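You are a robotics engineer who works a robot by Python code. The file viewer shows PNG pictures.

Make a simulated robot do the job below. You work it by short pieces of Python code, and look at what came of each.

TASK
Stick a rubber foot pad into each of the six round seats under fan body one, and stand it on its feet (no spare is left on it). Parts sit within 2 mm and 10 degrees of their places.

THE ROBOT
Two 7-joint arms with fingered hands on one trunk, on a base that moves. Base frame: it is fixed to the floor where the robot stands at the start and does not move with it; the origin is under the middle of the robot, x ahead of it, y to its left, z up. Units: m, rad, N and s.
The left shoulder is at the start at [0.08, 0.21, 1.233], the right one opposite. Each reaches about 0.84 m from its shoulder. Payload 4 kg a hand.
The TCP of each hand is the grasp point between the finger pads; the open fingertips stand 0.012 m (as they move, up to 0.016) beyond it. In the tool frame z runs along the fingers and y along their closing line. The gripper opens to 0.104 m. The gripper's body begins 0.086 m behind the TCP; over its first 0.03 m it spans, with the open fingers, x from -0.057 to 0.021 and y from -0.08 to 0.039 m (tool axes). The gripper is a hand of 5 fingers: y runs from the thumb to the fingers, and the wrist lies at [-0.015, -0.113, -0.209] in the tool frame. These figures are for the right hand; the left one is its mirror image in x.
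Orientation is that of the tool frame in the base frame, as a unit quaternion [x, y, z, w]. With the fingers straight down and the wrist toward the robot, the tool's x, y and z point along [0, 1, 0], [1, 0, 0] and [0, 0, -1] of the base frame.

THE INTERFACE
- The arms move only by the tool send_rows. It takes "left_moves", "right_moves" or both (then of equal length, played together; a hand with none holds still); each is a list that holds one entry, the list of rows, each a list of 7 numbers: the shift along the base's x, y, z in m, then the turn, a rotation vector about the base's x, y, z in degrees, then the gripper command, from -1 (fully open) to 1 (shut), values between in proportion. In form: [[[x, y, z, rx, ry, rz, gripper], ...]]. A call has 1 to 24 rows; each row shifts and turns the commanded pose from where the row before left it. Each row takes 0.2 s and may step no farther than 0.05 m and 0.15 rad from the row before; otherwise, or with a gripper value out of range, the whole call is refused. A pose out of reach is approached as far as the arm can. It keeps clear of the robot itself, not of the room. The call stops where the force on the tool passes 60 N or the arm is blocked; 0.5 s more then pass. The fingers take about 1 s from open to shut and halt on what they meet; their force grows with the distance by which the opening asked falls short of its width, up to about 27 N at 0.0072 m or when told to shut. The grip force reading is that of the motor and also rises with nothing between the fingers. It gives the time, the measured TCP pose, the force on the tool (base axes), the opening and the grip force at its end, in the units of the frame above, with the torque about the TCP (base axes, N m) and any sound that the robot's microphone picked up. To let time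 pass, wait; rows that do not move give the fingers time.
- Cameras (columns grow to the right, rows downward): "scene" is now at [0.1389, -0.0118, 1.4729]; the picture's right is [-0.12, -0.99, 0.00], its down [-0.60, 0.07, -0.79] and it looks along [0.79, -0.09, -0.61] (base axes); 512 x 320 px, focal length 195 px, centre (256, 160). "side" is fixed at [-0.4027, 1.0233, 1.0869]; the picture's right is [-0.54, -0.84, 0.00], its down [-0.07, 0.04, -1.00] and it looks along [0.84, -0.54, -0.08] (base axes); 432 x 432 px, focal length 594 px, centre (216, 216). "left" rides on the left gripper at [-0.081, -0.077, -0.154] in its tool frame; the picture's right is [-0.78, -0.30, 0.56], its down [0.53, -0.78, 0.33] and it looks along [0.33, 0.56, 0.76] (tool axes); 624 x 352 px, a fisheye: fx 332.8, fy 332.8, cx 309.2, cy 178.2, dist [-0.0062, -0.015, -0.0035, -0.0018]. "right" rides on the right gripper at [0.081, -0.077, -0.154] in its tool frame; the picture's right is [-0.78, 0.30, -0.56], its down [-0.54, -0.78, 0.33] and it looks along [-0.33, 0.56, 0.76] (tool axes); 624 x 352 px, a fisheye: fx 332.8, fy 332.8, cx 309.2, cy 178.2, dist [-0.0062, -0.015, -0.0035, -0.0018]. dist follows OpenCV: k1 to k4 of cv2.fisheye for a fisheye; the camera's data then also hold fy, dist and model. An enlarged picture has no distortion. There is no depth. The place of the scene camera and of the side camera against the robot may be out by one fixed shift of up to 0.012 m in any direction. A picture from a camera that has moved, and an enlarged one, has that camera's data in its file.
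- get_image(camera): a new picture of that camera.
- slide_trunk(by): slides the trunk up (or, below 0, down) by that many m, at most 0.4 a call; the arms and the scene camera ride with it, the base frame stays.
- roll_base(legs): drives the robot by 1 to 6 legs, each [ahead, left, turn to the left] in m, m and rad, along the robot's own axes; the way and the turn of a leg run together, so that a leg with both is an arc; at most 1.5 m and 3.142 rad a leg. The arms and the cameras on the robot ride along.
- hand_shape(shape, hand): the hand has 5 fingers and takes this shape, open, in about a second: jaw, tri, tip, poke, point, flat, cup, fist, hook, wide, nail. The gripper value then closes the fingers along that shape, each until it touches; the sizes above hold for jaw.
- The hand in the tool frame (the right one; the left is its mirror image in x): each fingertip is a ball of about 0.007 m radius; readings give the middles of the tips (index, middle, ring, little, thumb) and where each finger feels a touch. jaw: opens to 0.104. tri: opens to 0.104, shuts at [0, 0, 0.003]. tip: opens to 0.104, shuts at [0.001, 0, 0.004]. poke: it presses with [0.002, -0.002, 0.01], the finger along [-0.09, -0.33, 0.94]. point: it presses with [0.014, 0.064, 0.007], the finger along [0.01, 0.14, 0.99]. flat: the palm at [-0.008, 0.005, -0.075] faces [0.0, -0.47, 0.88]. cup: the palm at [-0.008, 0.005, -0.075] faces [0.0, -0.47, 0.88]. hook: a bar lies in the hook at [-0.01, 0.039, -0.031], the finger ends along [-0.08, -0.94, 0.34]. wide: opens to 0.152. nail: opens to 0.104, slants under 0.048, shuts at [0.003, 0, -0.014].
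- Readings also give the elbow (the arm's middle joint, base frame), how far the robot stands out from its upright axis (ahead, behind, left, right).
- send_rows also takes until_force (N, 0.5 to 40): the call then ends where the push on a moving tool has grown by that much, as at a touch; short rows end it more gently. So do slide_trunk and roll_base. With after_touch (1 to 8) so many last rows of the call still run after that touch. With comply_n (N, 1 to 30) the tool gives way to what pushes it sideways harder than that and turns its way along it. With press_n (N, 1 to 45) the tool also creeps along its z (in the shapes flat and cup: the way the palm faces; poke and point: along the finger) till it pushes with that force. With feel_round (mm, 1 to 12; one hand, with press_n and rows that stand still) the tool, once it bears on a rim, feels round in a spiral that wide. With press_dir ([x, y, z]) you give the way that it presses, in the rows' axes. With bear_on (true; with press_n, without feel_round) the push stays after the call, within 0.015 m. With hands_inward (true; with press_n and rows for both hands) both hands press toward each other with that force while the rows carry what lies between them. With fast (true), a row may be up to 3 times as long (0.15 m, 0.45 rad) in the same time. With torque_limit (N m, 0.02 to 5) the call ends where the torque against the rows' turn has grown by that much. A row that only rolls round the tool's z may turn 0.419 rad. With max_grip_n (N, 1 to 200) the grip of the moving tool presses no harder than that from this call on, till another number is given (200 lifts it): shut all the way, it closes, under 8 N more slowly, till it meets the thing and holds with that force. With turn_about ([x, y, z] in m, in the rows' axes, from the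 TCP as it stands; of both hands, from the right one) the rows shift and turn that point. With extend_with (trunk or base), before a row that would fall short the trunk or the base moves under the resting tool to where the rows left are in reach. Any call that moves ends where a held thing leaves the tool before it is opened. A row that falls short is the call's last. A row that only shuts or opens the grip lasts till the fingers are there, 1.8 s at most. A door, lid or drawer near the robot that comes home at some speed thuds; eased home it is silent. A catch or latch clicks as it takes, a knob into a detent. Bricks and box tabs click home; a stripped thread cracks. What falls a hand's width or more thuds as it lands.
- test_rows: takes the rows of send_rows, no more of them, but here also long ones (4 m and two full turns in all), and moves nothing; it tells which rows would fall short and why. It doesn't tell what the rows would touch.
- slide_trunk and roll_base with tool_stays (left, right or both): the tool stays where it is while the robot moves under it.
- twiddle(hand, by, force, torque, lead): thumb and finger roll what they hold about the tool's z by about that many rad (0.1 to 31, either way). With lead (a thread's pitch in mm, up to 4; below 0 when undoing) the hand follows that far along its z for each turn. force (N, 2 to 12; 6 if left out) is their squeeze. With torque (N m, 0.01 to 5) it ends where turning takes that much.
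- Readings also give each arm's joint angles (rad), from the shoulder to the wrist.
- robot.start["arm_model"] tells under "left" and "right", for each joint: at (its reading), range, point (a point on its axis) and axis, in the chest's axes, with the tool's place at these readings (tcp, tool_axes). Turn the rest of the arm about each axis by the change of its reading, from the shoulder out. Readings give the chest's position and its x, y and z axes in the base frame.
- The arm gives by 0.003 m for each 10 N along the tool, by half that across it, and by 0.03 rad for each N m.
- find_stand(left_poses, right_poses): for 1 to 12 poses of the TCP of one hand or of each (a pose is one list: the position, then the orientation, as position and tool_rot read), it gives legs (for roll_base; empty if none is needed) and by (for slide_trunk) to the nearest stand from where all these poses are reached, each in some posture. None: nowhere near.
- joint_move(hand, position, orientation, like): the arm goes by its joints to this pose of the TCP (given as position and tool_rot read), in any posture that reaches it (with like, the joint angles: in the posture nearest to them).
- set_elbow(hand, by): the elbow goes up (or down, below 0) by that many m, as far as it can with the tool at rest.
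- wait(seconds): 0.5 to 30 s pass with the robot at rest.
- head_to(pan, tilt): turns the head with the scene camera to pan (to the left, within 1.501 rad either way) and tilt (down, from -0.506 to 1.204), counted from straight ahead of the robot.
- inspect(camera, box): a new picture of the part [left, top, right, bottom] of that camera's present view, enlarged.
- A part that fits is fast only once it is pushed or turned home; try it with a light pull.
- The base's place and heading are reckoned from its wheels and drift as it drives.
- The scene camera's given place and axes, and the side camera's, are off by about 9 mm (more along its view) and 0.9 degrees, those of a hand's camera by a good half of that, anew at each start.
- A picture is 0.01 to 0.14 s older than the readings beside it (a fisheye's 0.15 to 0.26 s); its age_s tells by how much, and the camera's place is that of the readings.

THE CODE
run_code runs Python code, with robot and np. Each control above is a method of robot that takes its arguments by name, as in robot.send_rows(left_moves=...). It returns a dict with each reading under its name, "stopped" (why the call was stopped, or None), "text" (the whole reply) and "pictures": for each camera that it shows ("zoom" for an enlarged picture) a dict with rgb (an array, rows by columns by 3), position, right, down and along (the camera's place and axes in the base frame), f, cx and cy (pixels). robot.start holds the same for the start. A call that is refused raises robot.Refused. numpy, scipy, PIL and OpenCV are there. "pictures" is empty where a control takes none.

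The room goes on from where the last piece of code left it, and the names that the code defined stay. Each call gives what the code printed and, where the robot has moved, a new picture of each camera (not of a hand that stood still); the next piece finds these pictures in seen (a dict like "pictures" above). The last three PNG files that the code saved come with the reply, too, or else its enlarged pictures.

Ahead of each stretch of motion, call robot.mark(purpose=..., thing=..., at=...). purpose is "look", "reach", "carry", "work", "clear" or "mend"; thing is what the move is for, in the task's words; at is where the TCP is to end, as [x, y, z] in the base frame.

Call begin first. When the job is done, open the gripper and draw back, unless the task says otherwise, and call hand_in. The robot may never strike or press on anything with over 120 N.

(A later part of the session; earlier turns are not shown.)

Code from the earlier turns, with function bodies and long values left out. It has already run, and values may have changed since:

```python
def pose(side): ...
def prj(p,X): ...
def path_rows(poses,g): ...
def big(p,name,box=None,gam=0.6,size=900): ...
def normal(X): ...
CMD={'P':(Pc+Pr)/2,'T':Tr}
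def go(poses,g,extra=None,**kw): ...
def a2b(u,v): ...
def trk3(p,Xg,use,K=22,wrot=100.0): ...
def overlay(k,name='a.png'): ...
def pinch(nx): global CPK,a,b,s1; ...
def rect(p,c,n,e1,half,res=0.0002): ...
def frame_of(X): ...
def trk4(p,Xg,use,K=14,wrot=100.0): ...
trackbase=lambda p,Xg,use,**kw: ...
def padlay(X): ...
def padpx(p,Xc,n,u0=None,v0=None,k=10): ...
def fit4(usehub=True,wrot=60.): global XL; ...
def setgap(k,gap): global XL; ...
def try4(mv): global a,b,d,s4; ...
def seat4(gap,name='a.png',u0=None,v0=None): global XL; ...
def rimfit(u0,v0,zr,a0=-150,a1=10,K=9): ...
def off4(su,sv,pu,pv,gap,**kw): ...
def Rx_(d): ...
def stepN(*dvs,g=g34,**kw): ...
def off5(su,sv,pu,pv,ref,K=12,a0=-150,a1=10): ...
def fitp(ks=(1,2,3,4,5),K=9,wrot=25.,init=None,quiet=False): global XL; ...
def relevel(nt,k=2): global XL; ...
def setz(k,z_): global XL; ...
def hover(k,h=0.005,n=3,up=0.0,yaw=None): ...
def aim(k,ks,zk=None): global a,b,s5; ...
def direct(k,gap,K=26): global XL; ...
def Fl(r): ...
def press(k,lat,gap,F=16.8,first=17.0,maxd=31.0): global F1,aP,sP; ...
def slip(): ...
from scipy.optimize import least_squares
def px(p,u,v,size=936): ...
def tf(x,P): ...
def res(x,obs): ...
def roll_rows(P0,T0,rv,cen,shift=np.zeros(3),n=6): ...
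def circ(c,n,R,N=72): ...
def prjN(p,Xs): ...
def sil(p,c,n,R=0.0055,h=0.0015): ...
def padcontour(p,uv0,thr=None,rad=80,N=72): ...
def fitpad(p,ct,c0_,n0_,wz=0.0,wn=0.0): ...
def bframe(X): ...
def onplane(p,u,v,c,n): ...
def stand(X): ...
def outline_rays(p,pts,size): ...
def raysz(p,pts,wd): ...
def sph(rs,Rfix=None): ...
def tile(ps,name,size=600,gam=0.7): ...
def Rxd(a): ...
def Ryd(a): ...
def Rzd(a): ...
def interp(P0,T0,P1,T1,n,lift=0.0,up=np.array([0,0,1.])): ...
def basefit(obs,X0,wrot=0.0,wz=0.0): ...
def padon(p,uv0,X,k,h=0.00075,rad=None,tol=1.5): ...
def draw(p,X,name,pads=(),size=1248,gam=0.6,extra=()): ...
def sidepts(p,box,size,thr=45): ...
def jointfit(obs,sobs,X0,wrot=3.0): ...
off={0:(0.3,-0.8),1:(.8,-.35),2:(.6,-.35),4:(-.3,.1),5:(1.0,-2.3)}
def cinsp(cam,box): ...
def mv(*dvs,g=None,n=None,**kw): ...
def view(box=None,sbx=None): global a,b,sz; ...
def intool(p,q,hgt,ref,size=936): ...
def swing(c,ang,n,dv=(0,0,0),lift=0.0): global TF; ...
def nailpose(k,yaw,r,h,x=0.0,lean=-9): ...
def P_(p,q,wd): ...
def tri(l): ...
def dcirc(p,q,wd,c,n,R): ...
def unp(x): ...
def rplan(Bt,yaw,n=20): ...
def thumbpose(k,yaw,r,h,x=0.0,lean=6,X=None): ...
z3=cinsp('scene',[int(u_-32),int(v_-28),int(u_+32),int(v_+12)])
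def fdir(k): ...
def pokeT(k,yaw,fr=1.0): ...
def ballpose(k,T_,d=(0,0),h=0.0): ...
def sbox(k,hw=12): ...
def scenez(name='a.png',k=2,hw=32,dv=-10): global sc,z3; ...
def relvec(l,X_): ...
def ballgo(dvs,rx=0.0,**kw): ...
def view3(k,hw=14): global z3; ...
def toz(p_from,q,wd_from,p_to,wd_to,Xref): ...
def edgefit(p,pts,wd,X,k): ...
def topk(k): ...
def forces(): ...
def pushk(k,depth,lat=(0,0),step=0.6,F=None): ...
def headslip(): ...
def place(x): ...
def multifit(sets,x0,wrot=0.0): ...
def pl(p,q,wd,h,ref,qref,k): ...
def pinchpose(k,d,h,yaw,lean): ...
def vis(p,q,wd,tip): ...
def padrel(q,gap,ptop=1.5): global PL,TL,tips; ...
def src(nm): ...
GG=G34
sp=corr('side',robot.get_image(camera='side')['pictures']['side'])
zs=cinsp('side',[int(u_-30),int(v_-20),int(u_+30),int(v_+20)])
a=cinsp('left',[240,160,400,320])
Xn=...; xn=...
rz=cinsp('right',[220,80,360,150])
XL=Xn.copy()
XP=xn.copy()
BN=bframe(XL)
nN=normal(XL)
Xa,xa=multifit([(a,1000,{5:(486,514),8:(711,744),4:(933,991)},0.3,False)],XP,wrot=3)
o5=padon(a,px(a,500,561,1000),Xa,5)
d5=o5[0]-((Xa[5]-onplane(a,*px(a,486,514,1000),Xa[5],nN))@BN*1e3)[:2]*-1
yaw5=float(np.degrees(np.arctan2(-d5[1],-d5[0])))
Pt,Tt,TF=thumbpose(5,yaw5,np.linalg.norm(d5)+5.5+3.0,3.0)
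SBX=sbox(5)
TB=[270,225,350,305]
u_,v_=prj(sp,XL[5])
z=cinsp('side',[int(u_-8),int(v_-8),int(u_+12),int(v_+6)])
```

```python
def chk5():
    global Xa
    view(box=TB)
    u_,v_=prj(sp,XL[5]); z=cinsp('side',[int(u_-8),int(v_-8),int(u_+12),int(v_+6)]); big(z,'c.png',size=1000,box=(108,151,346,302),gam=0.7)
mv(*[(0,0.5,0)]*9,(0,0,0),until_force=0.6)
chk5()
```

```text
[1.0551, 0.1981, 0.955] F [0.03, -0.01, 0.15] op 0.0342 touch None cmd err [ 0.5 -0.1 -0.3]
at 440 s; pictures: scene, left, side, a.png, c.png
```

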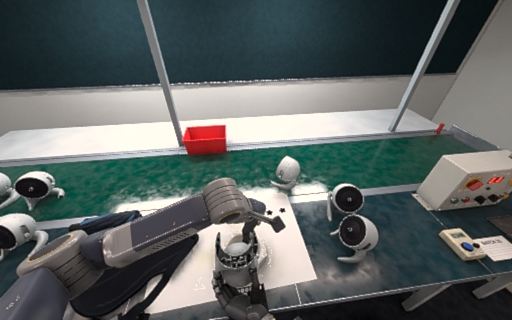

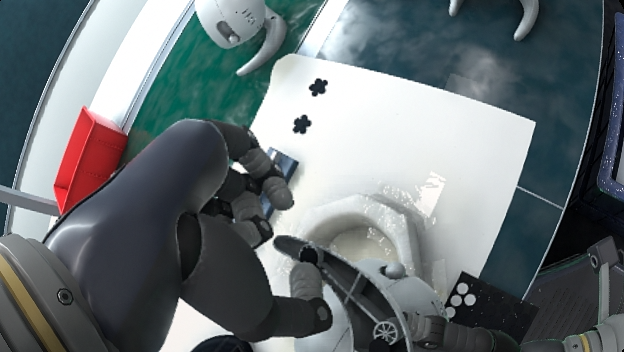

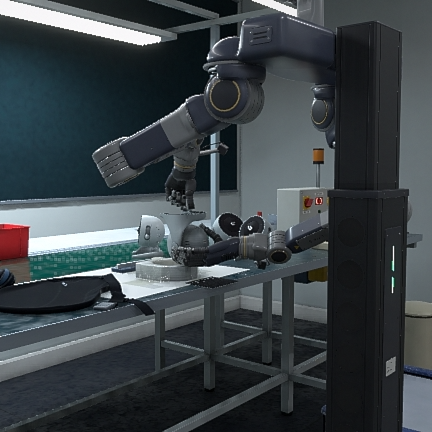

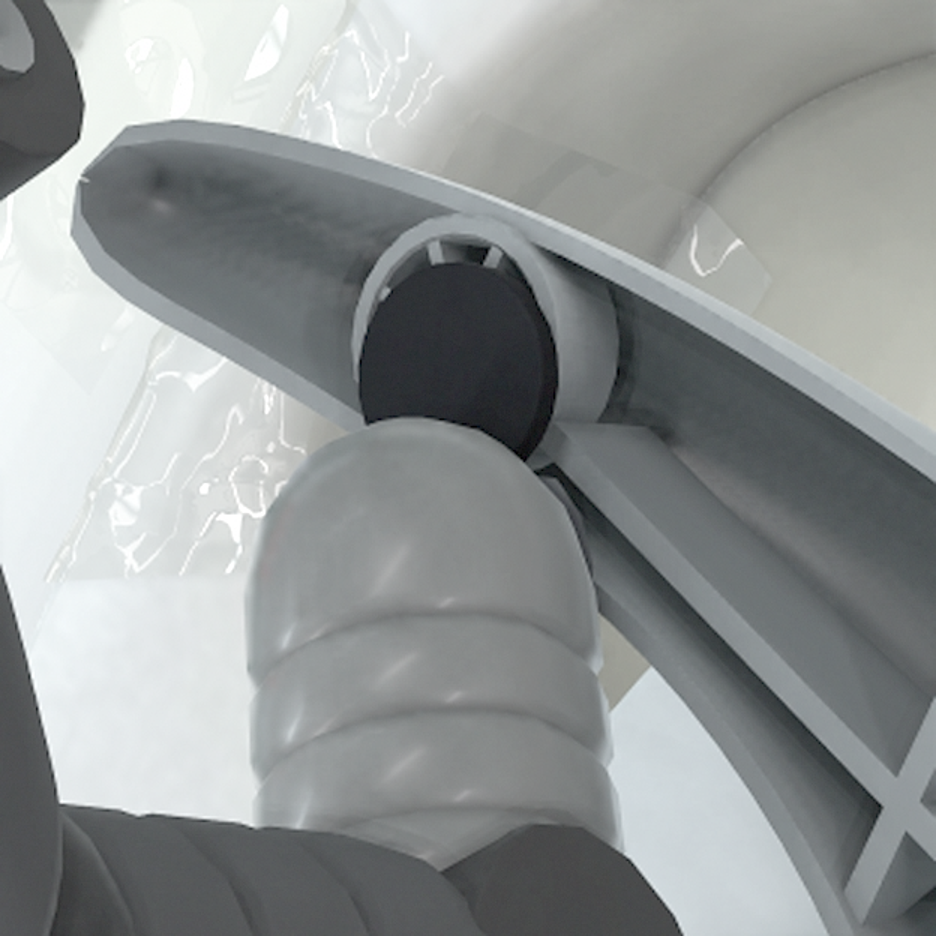

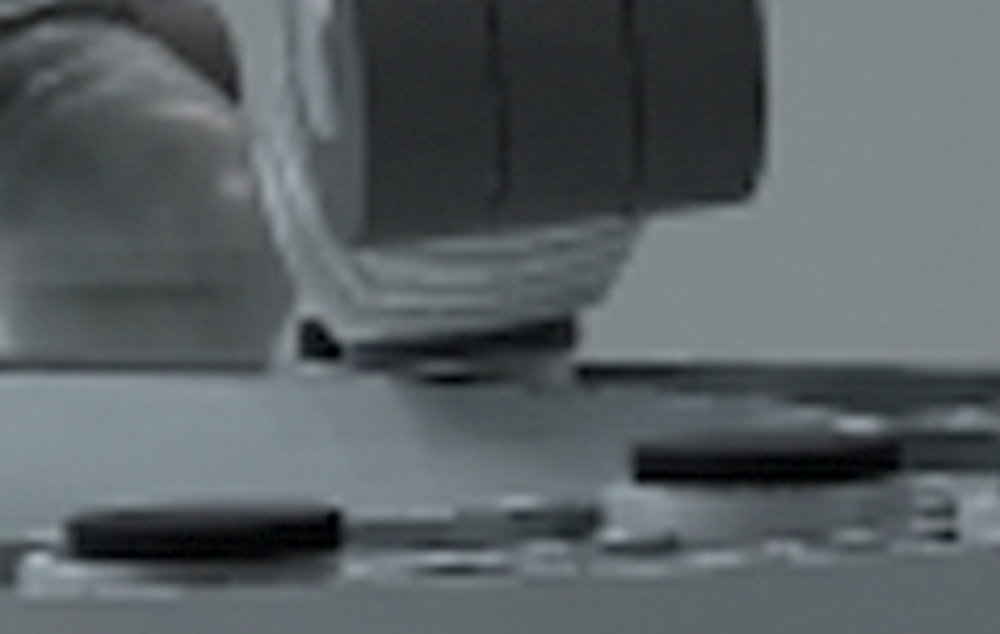

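```python
def ringfit(p,pts,wd,X,k,R=0.00625):
    n=normal(X); B_=bframe(X)
    Q=np.array([(onplane(p,*P_(p,q,wd),X[k],n)-X[k])@B_*1e3 for q in pts])[:,:2]
    s_=least_squares(lambda c:np.linalg.norm(Q-c,axis=1)-R*1e3,np.zeros(2))
    return X+B_@np.r_[s_.x,0]*1e-3,np.round(s_.x,2),np.round(s_.fun,2)
Xr,dx,res=ringfit(a,[(353,340),(362,290),(392,243),(430,220),(465,215),(510,230),(545,275),(557,325)],936,XL,5); print(dx,res)
o=padon(a,px(a,455,365),Xr,5); print(o[:3], 'in TF',np.round(BN@np.r_[o[0],0]@TF,2))
draw(a,Xr,'a.png',pads=[o[3]],size=936)
```

```text
[-0.6   0.98] [-0.06 -0.01  0.02 -0.02 -0.01  0.05 -0.03 -0.06]
(array([-1.54,  1.32]), 45, np.float64(0.12)) in TF [ 0.19 -2.02  0.01]
at 440 s; pictures: a.png
```

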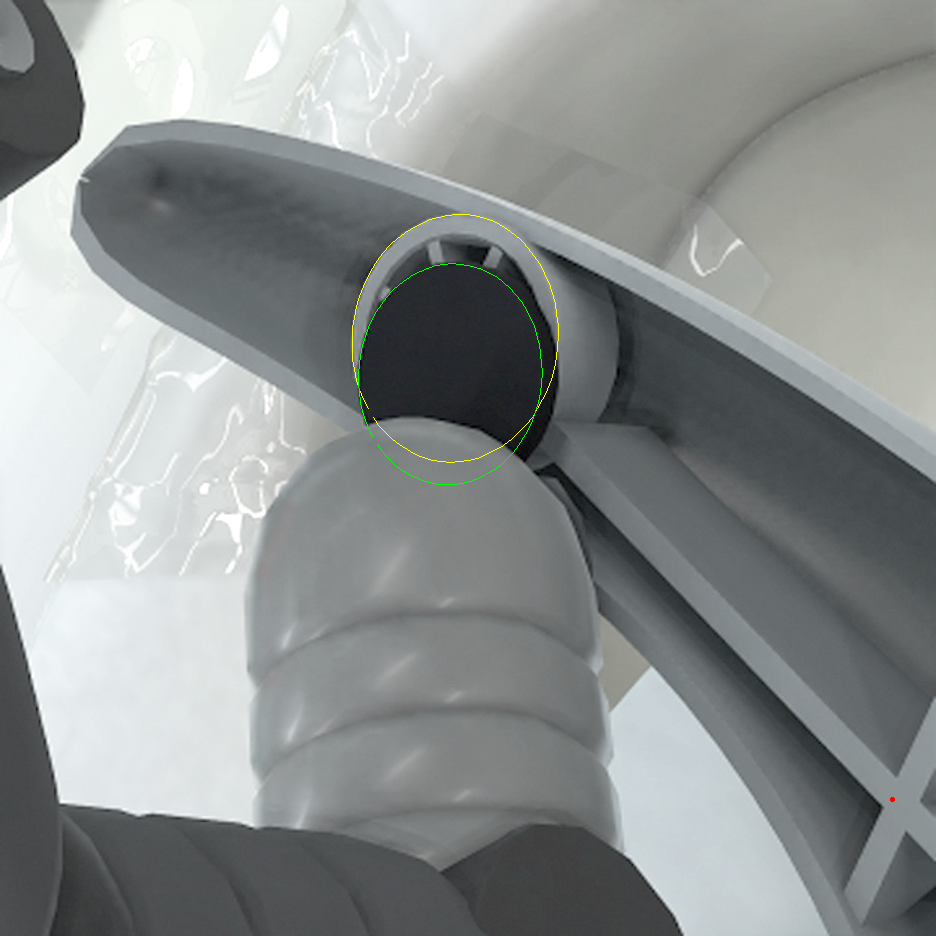

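```python
mv(*[(0,0.45,0)]*4,(0,0,0),until_force=0.6)
chk5()
```

```text
[1.0571, 0.1962, 0.9541] F [0.18, -0.13, -0.52] op 0.0344 touch None cmd err [-0.8  0.5  0.5]
at 442 s; pictures: scene, side, a.png, c.png
```

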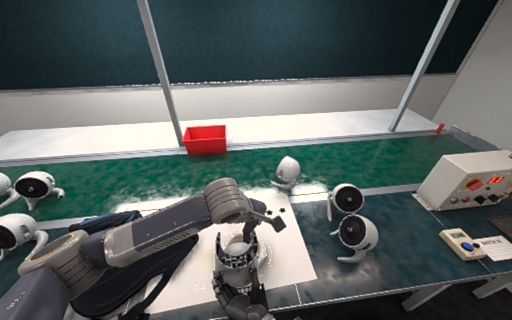

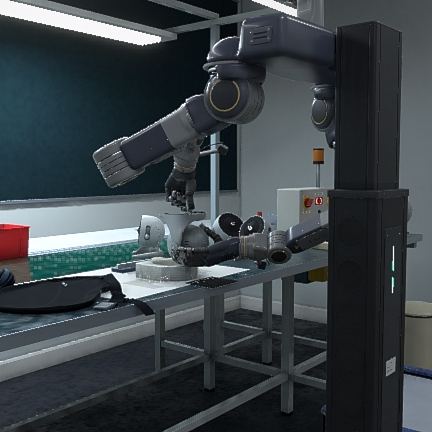

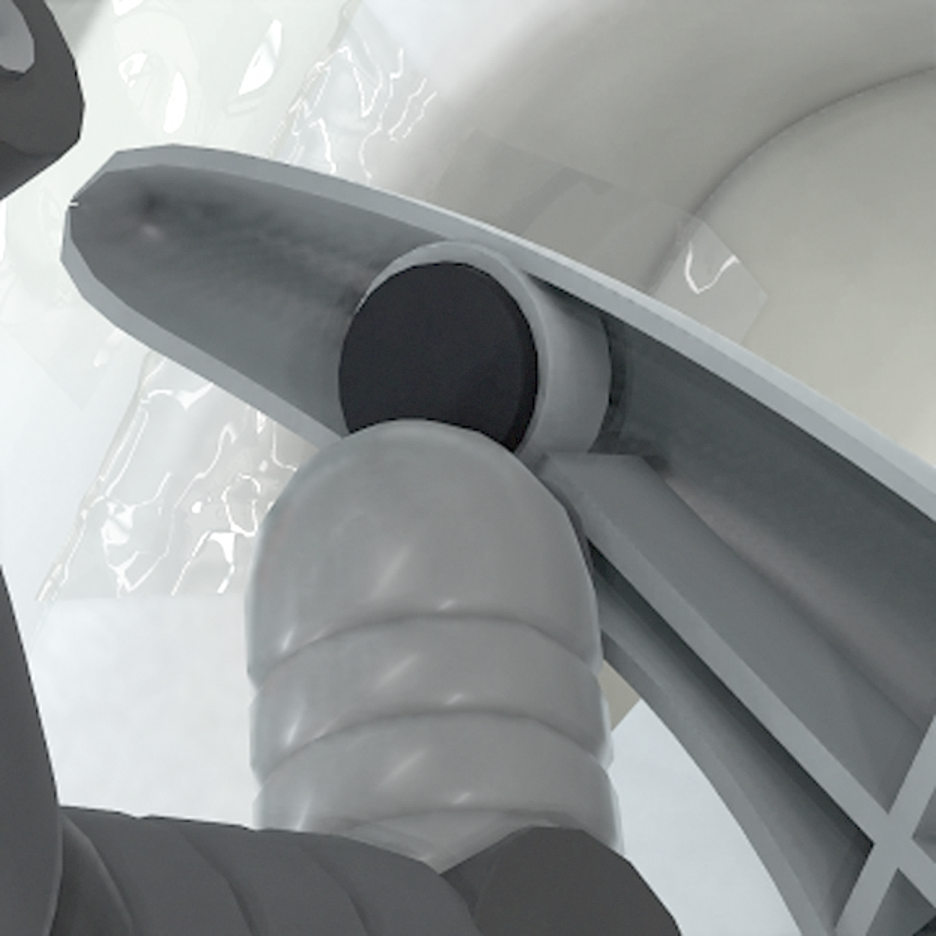

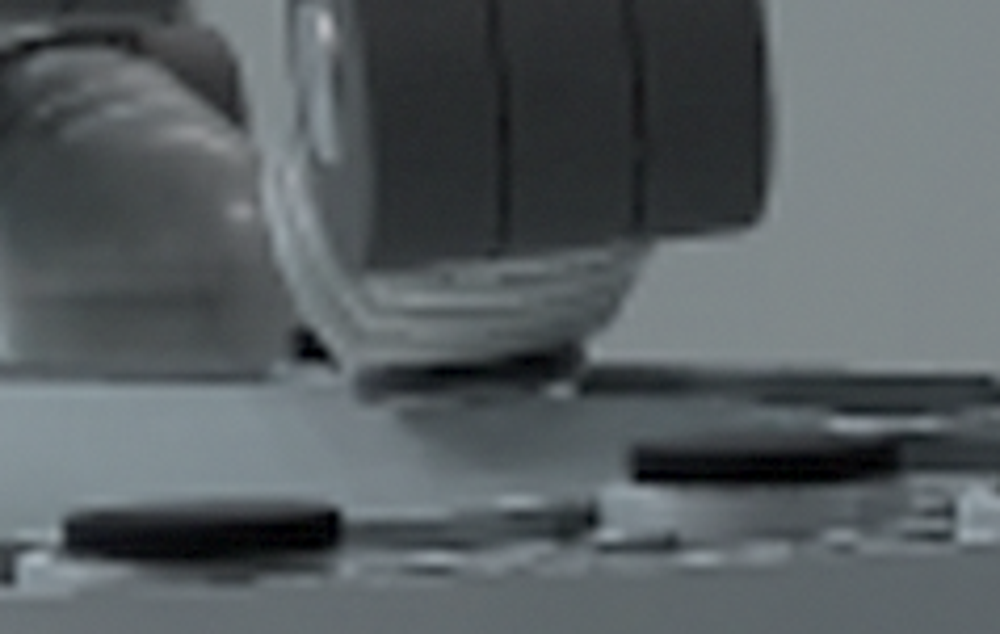

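```python
Xr,dx,res=ringfit(a,[(358,302),(385,268),(420,246),(455,241),(495,254),(530,295),(548,345),(547,395),(533,440)],936,XL,5); print(dx,res)
o=padon(a,px(a,437,365),Xr,5); print(o[:3], 'in TF',np.round(BN@np.r_[o[0],0]@TF,2))
draw(a,Xr,'a.png',pads=[o[3]],size=936); forces()
```

```text
[-0.44  1.32] [ 0.1   0.04  0.06  0.06  0.04 -0.14 -0.04  0.05  0.25]
(array([-0.29,  0.44]), 49, np.float64(0.13)) in TF [ 0.19 -0.49  0.  ]
left F (fwd,left,up) [ 0.1 -0.2 -0.5]  right F [-0.1  0.1 -3.1] tip [-0.002, 0.0242, -0.0136] touch None R open 0.1014
at 442 s; pictures: a.png
```

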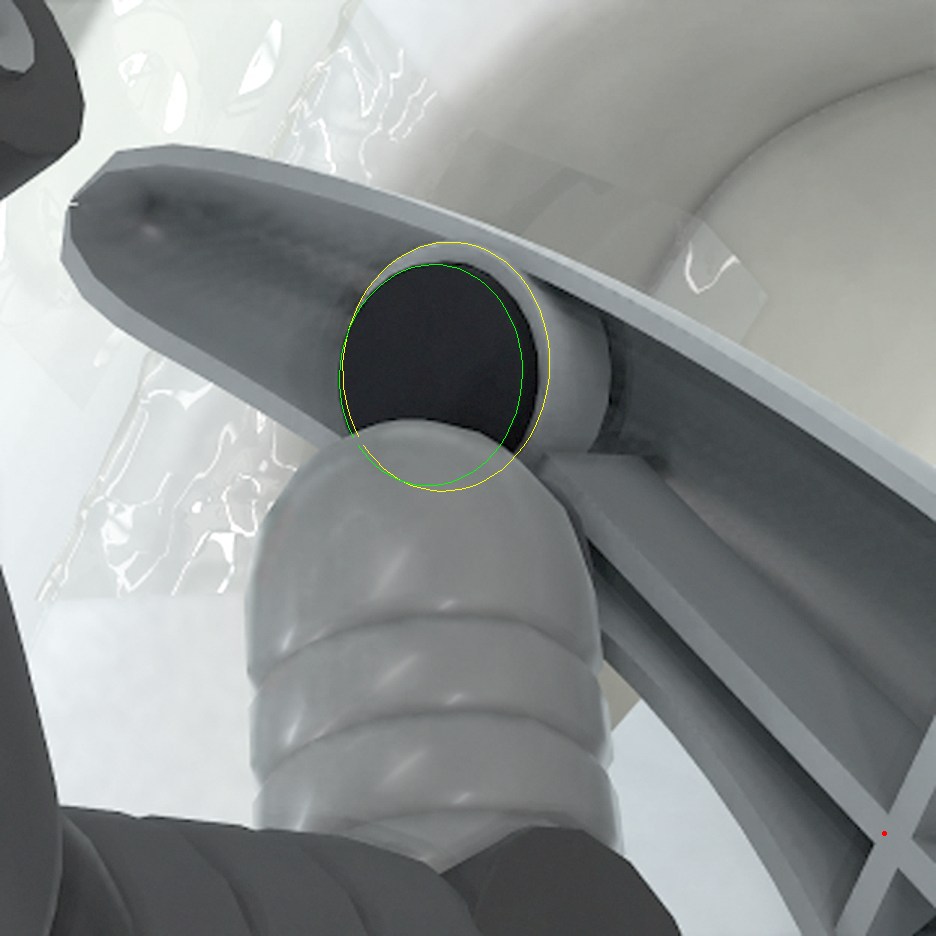

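```python
off[5]=o[0]
# height offset learnt at seat 5: the nail stood 2.4 mm lower than figured
DK2=np.array([0,0,0.0022])+TF@np.array([0,-0.0015,0])*0
P_a=CMD['P']; T_a=CMD['T']
ps=[(P_a+TF@np.array(d)*1e-3,T_a) for d in [(0,-0.4,0),(0,-1.0,-0.2),(0,-2,-0.8),(0,-3,-3),(0,-3.5,-7)]]
yaw4=-84.
Pt,Tt,TF4=thumbpose(4,yaw4,7.9+5.5+4.0,4.0)
ps+=interp(ps[-1][0],T_a,Pt+[0,0,0.004],Tt,16,lift=0.008)+[(Pt+[0,0,0.002],Tt),(Pt,Tt),(Pt,Tt)]
rows=path_rows([(P_a,T_a)]+ps,GG); print(np.abs(np.array(rows)[:,3:6]).max())
print(robot.test_rows(left_moves=[rows])['text'])
```

```text
4.7418459292188295
every row is in reach
left fingertips at the last pose, as now bent (base frame): [[0.997, 0.165, 0.971], [0.995, 0.192, 1.006], [1.01, 0.201, 1.015], [1.02, 0.207, 1.021], [0.975, 0.209, 0.977]]
at 442 s; pictures: scene, side
```

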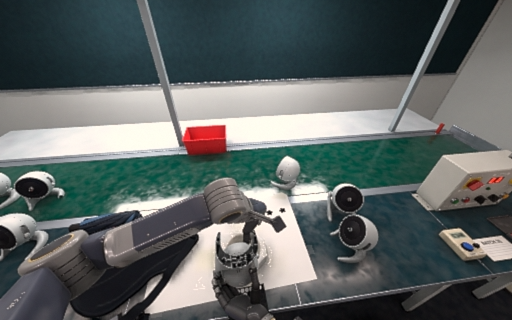

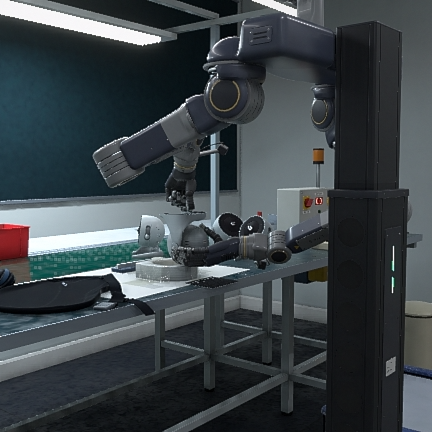

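```python
robot.mark(purpose='mend',thing='rubber foot pad',at=list(map(float,Pt)))
go(ps,GG); TF=TF4
def chk(k,du=0):
    global z
    view(box=TB)
    u_,v_=prj(sp,XL[k]); z=cinsp('side',[int(u_-13+du),int(v_-14),int(u_+14+du),int(v_+13)]); big(z,'c.png',size=1100,box=(40,130,400,300),gam=0.7)
chk(4,-3)
```

```text
[0.9877, 0.1873, 0.9585] F [0.39, -0.11, -0.13] op 0.0344 touch None cmd err [-1.2  1.5  0.4]
at 447 s; pictures: scene, left, side, a.png, c.png
```

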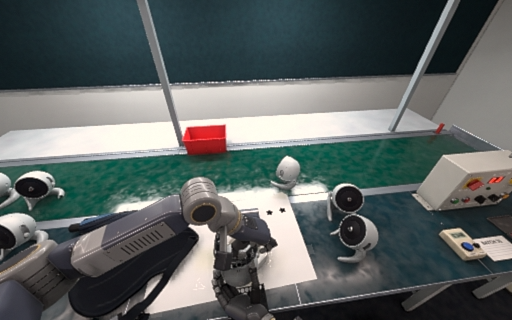

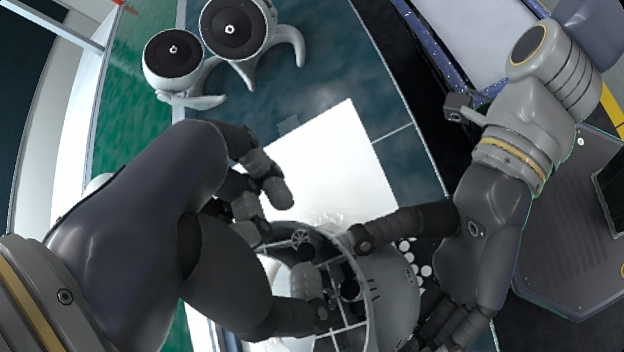

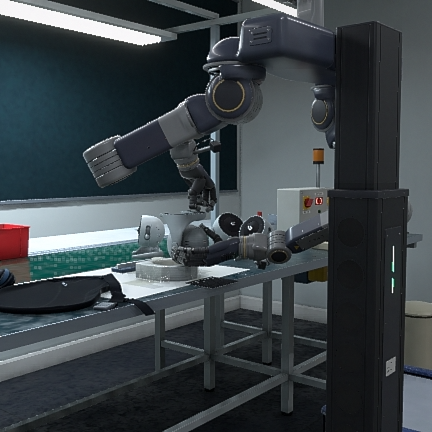

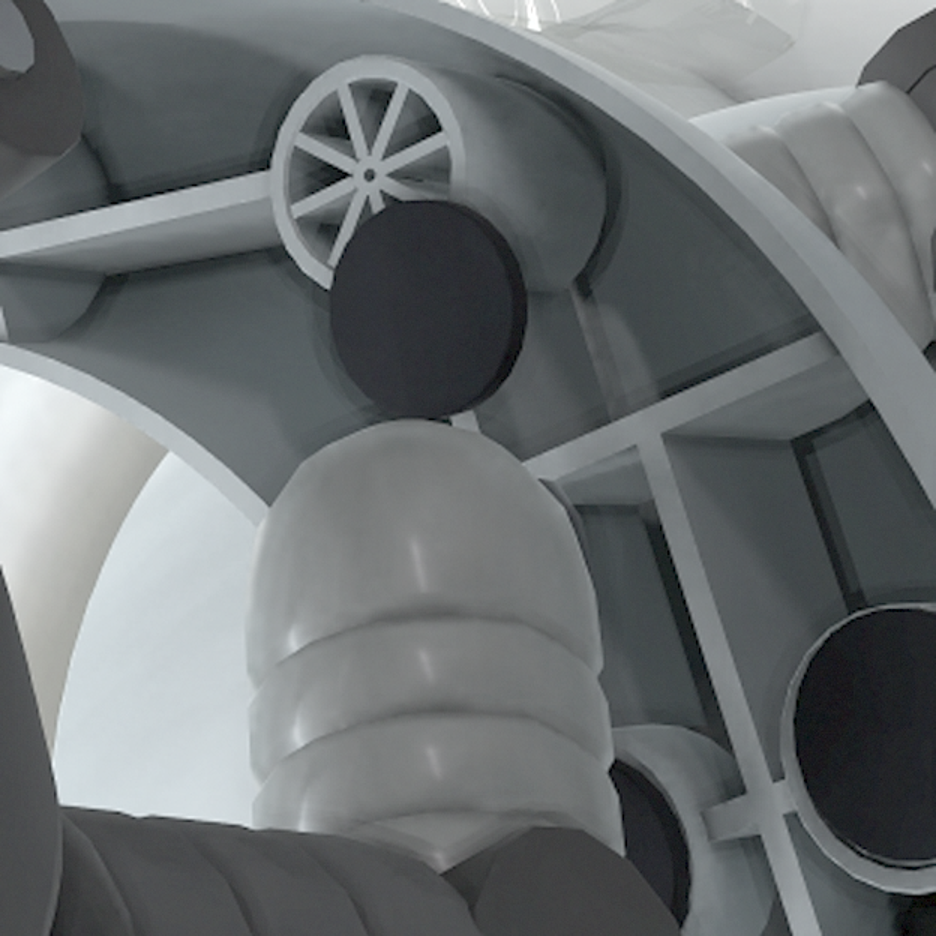

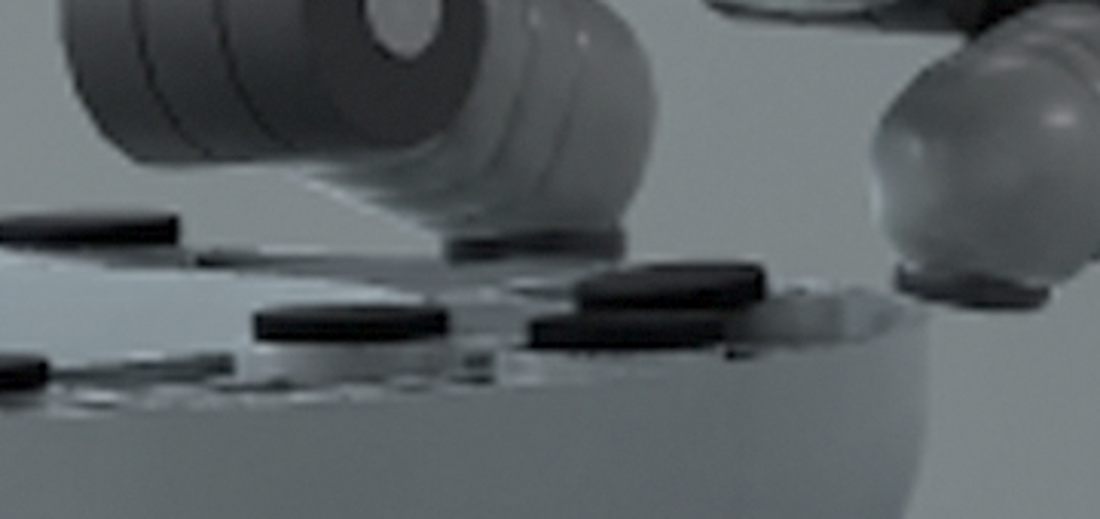

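```python
mv((0.5,0,0.9),(0.5,0,0.9),(0.3,0,0.6),(0,0,0.4),(0,0,0),until_force=0.6)
chk(4,-3)
```

```text
[0.9884, 0.1896, 0.9557] F [-0.15, -0.24, -0.4] op 0.0344 touch None cmd err [-0.8 -0.2  0.3]
at 449 s; pictures: scene, side, a.png, c.png
```

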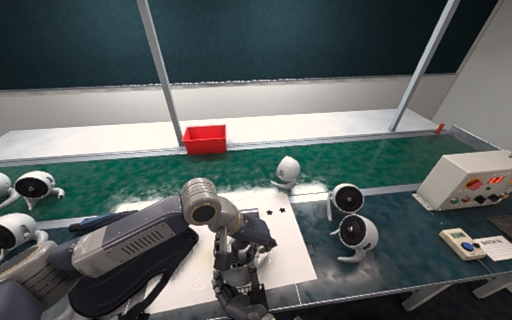

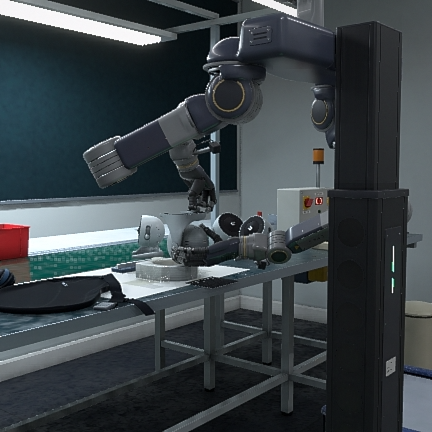

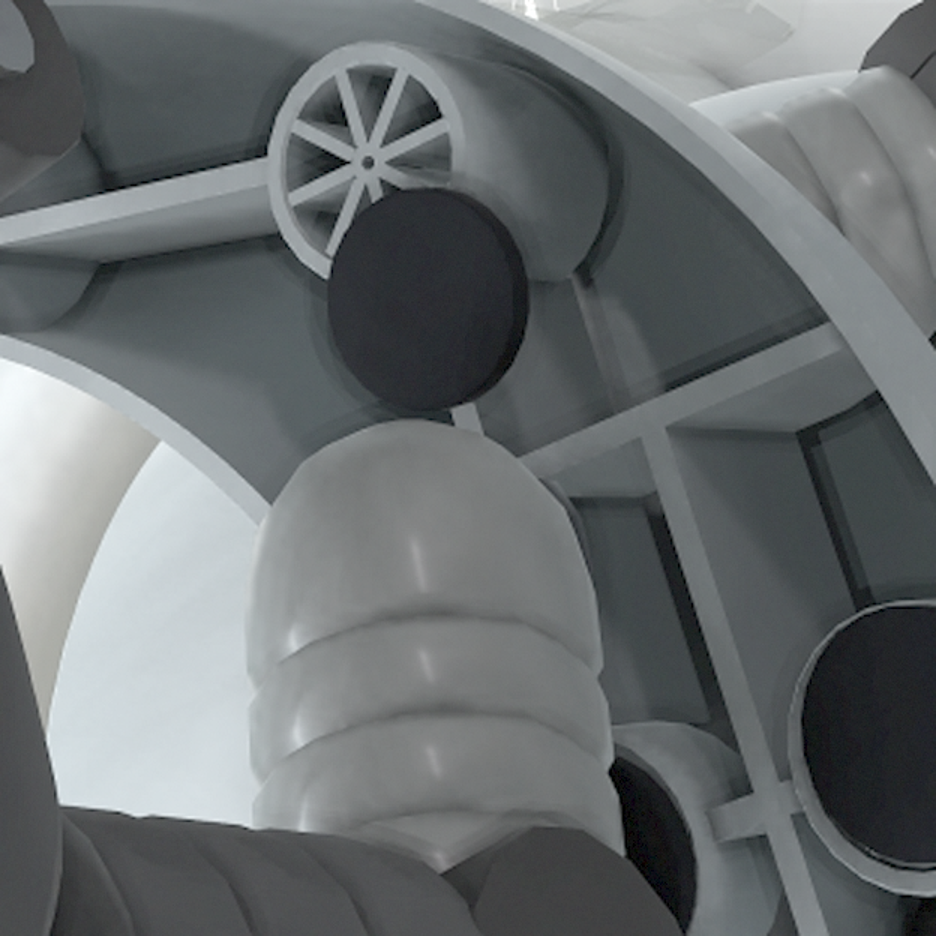

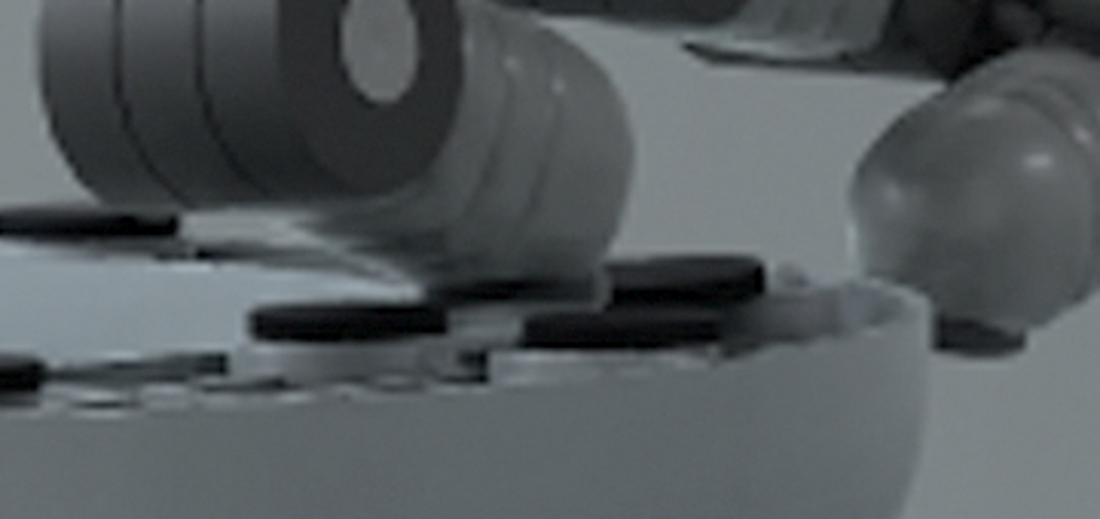

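```python
mv(*[(0.06,0.62,-0.02)]*13,(0,0,0),until_force=0.6)
chk(4,-3)
```

```text
[0.9929, 0.1837, 0.9568] F [0.09, 0.13, 0.17] op 0.0344 touch None cmd err [-0.2 -1.  -0.5]
at 453 s; pictures: scene, left, side, a.png, c.png
```

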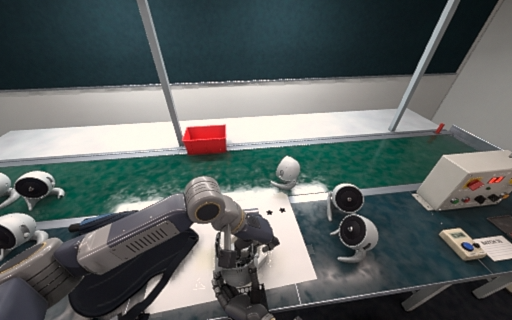

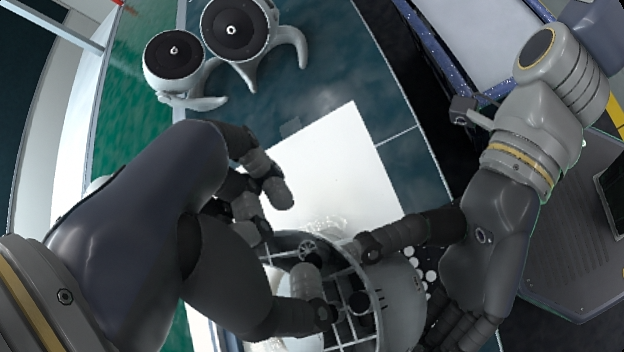

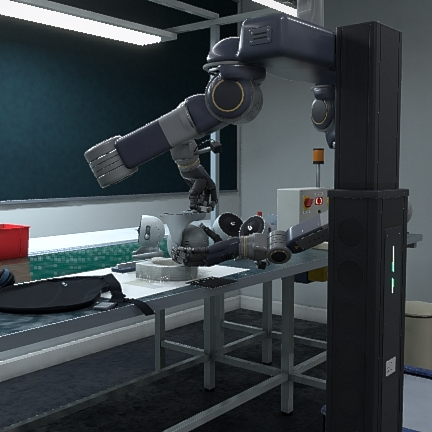

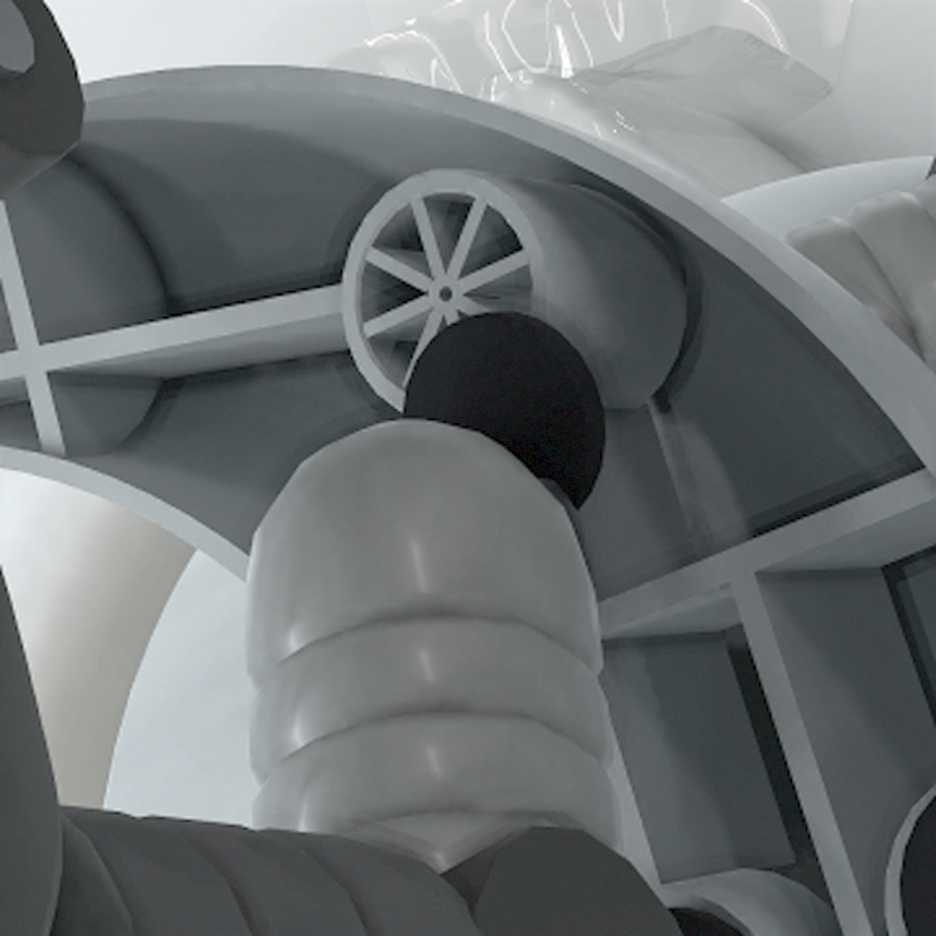

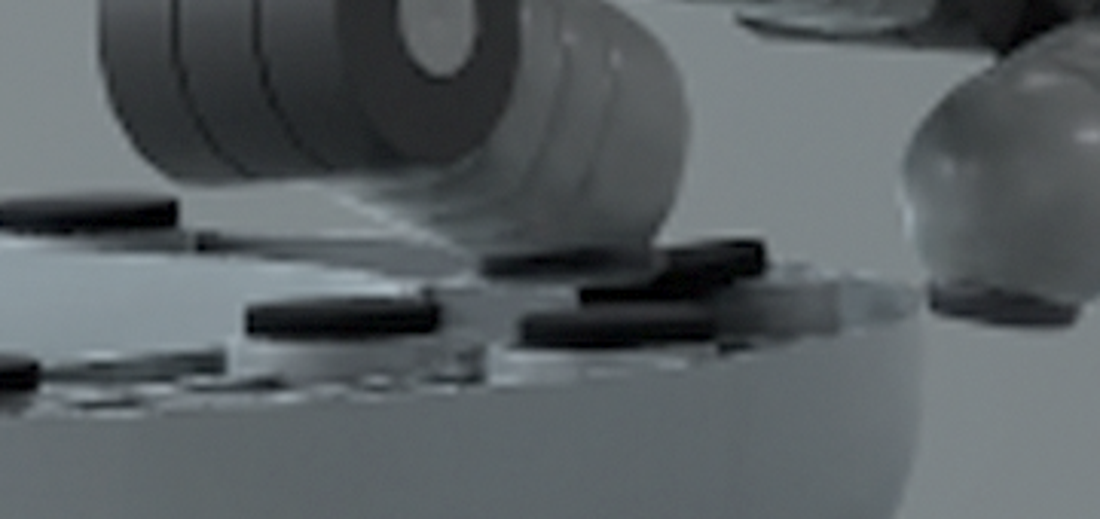

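```python
mv((0,0,-0.3),(0,0,-0.4),(0,-0.2,-0.4),(0,-0.8,-0.2),(0,-1.4,0),(0,-1.4,0),(0,-1.2,0.2),(0,-0.6,0.4),(0,0,0.3),(0,0,0))
chk(4,-3); forces()
```

```text
[0.9895, 0.1877, 0.9577] F [0.45, -0.11, 0.28] op 0.0344 touch None cmd err [-1.5 -0.5 -1. ]
left F (fwd,left,up) [ 0.4 -0.3  0.3]  right F [-0.3  0.2 -3.2] tip [-0.002, 0.0242, -0.0136] touch None R open 0.1008
at 455 s; pictures: scene, left, side, a.png, c.png
```

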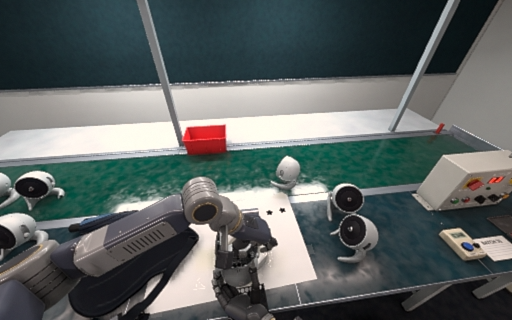

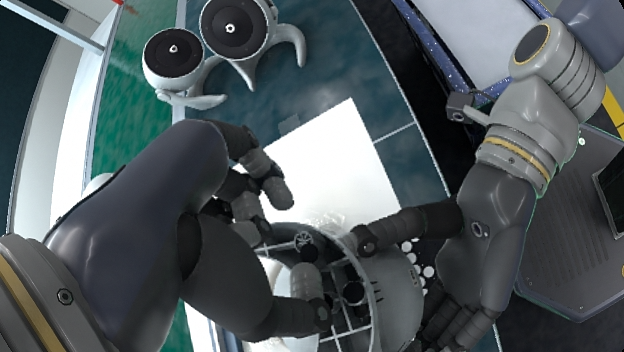

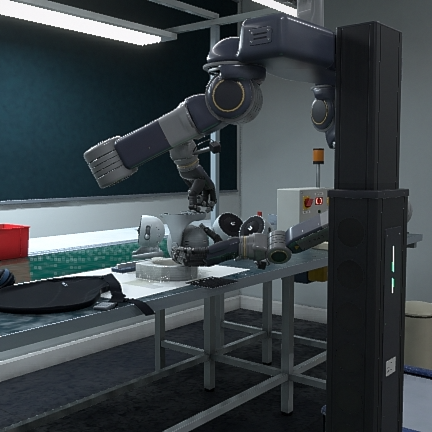

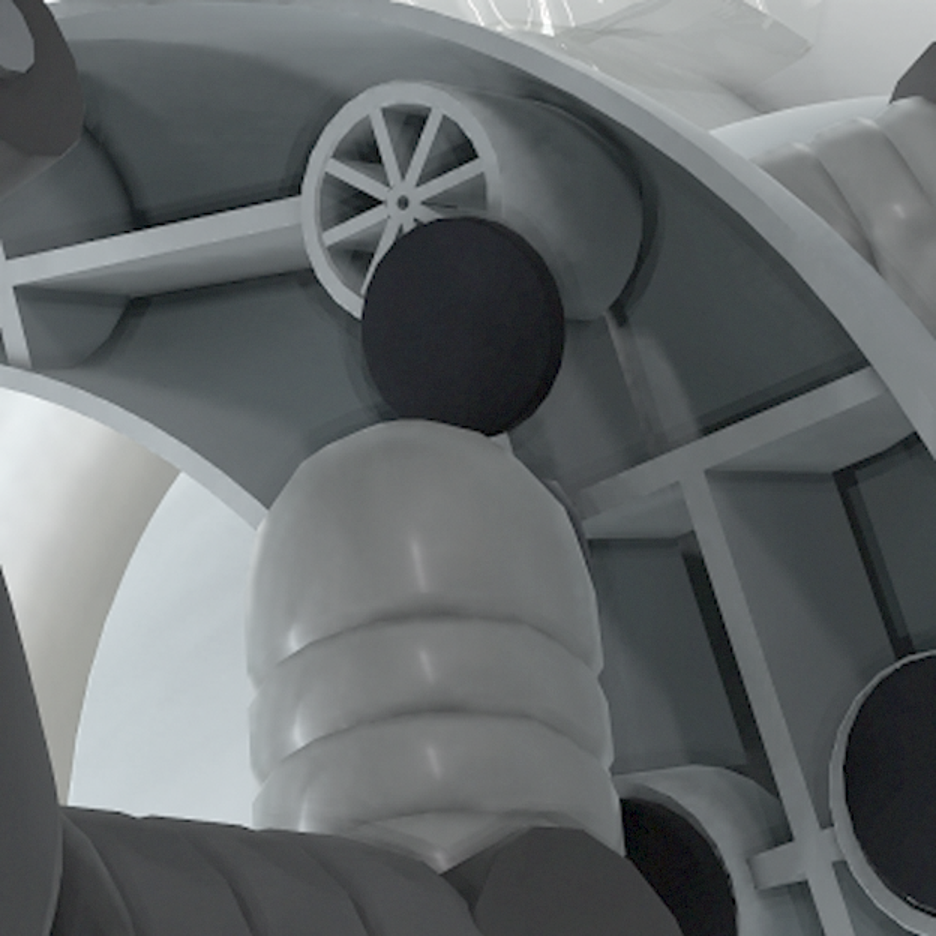

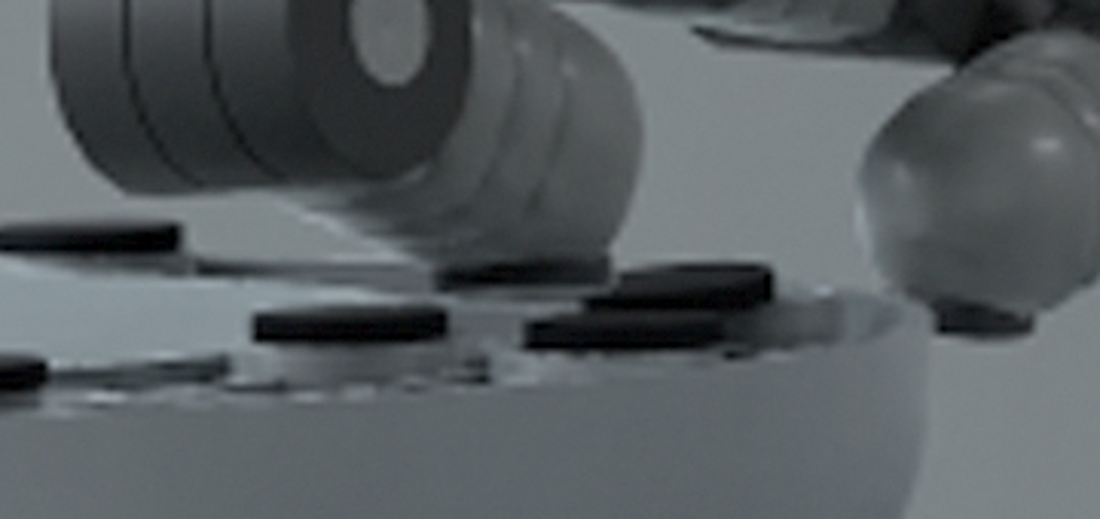

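```python
mv(*[(0,0,0.35)]*8,(0,0,0),until_force=0.5)
chk(4,-3); forces()
```

```text
STOPPED: stopped in row 9 (left hand): the force on the tool changed by as much as was asked; the commanded pose now lies on the row's line, as far along as the tool got
STOP stopped in row 9 (left hand): the force on the tool changed by as much as was asked; the commanded pose now lies on the row's line, as far along as the tool got
[0.989, 0.1875, 0.955] F [-0.29, 0.29, 0.71] op 0.0343 touch [None, None, None, None, [0.0012, -0.019, -0.0073]] cmd err [ 0.  -0.1 -0.1]
left F (fwd,left,up) [-0.2  0.4  0.7]  right F [-0.  -0.2 -4.1] tip [-0.002, 0.0242, -0.0136] touch None R open 0.1015
at 458 s; pictures: scene, side, a.png, c.png
```

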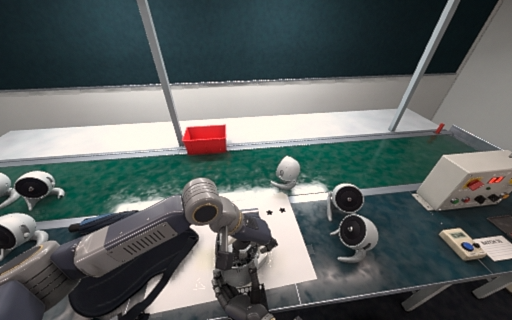

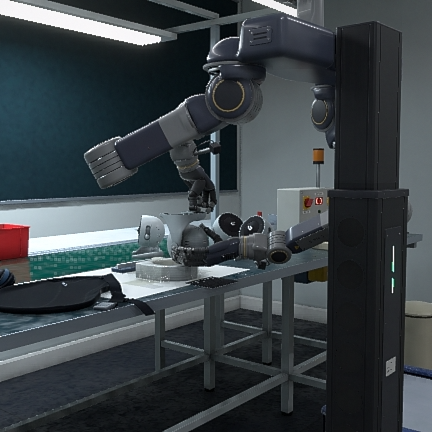

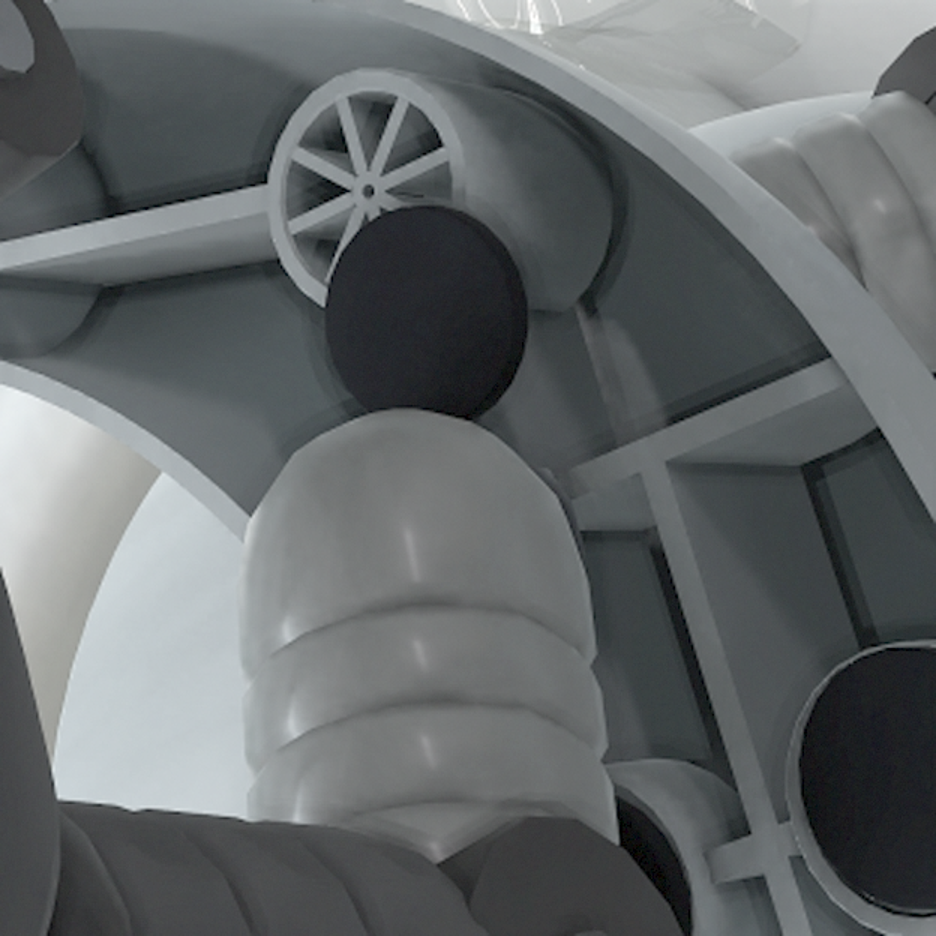

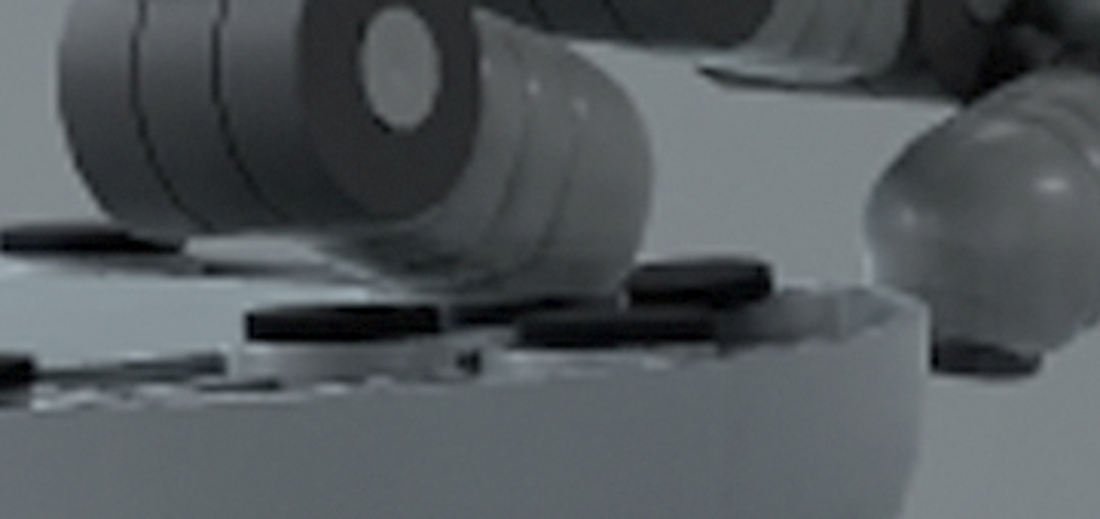

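```python
mv(*[(0.07,0.55,0.0)]*11,(0,0,0),until_force=1.0)
chk(4,-3); forces()
```

```text
STOPPED: stopped in row 9 (left hand): the force on the tool changed by as much as was asked; the commanded pose now lies on the row's line, as far along as the tool got
STOP stopped in row 9 (left hand): the force on the tool changed by as much as was asked; the commanded pose now lies on the row's line, as far along as the tool got
[0.9926, 0.1844, 0.9545] F [-0.32, -0.05, 1.74] op 0.0345 touch [None, None, None, None, [0.0019, -0.0188, -0.0071]] cmd err [-0.  -0.1  0.1]
left F (fwd,left,up) [-0.3  0.1  1.7]  right F [ 0.1  0.6 -4.9] tip [-0.002, 0.0242, -0.0136] touch None R open 0.1015
at 461 s; pictures: scene, left, side, a.png, c.png
```

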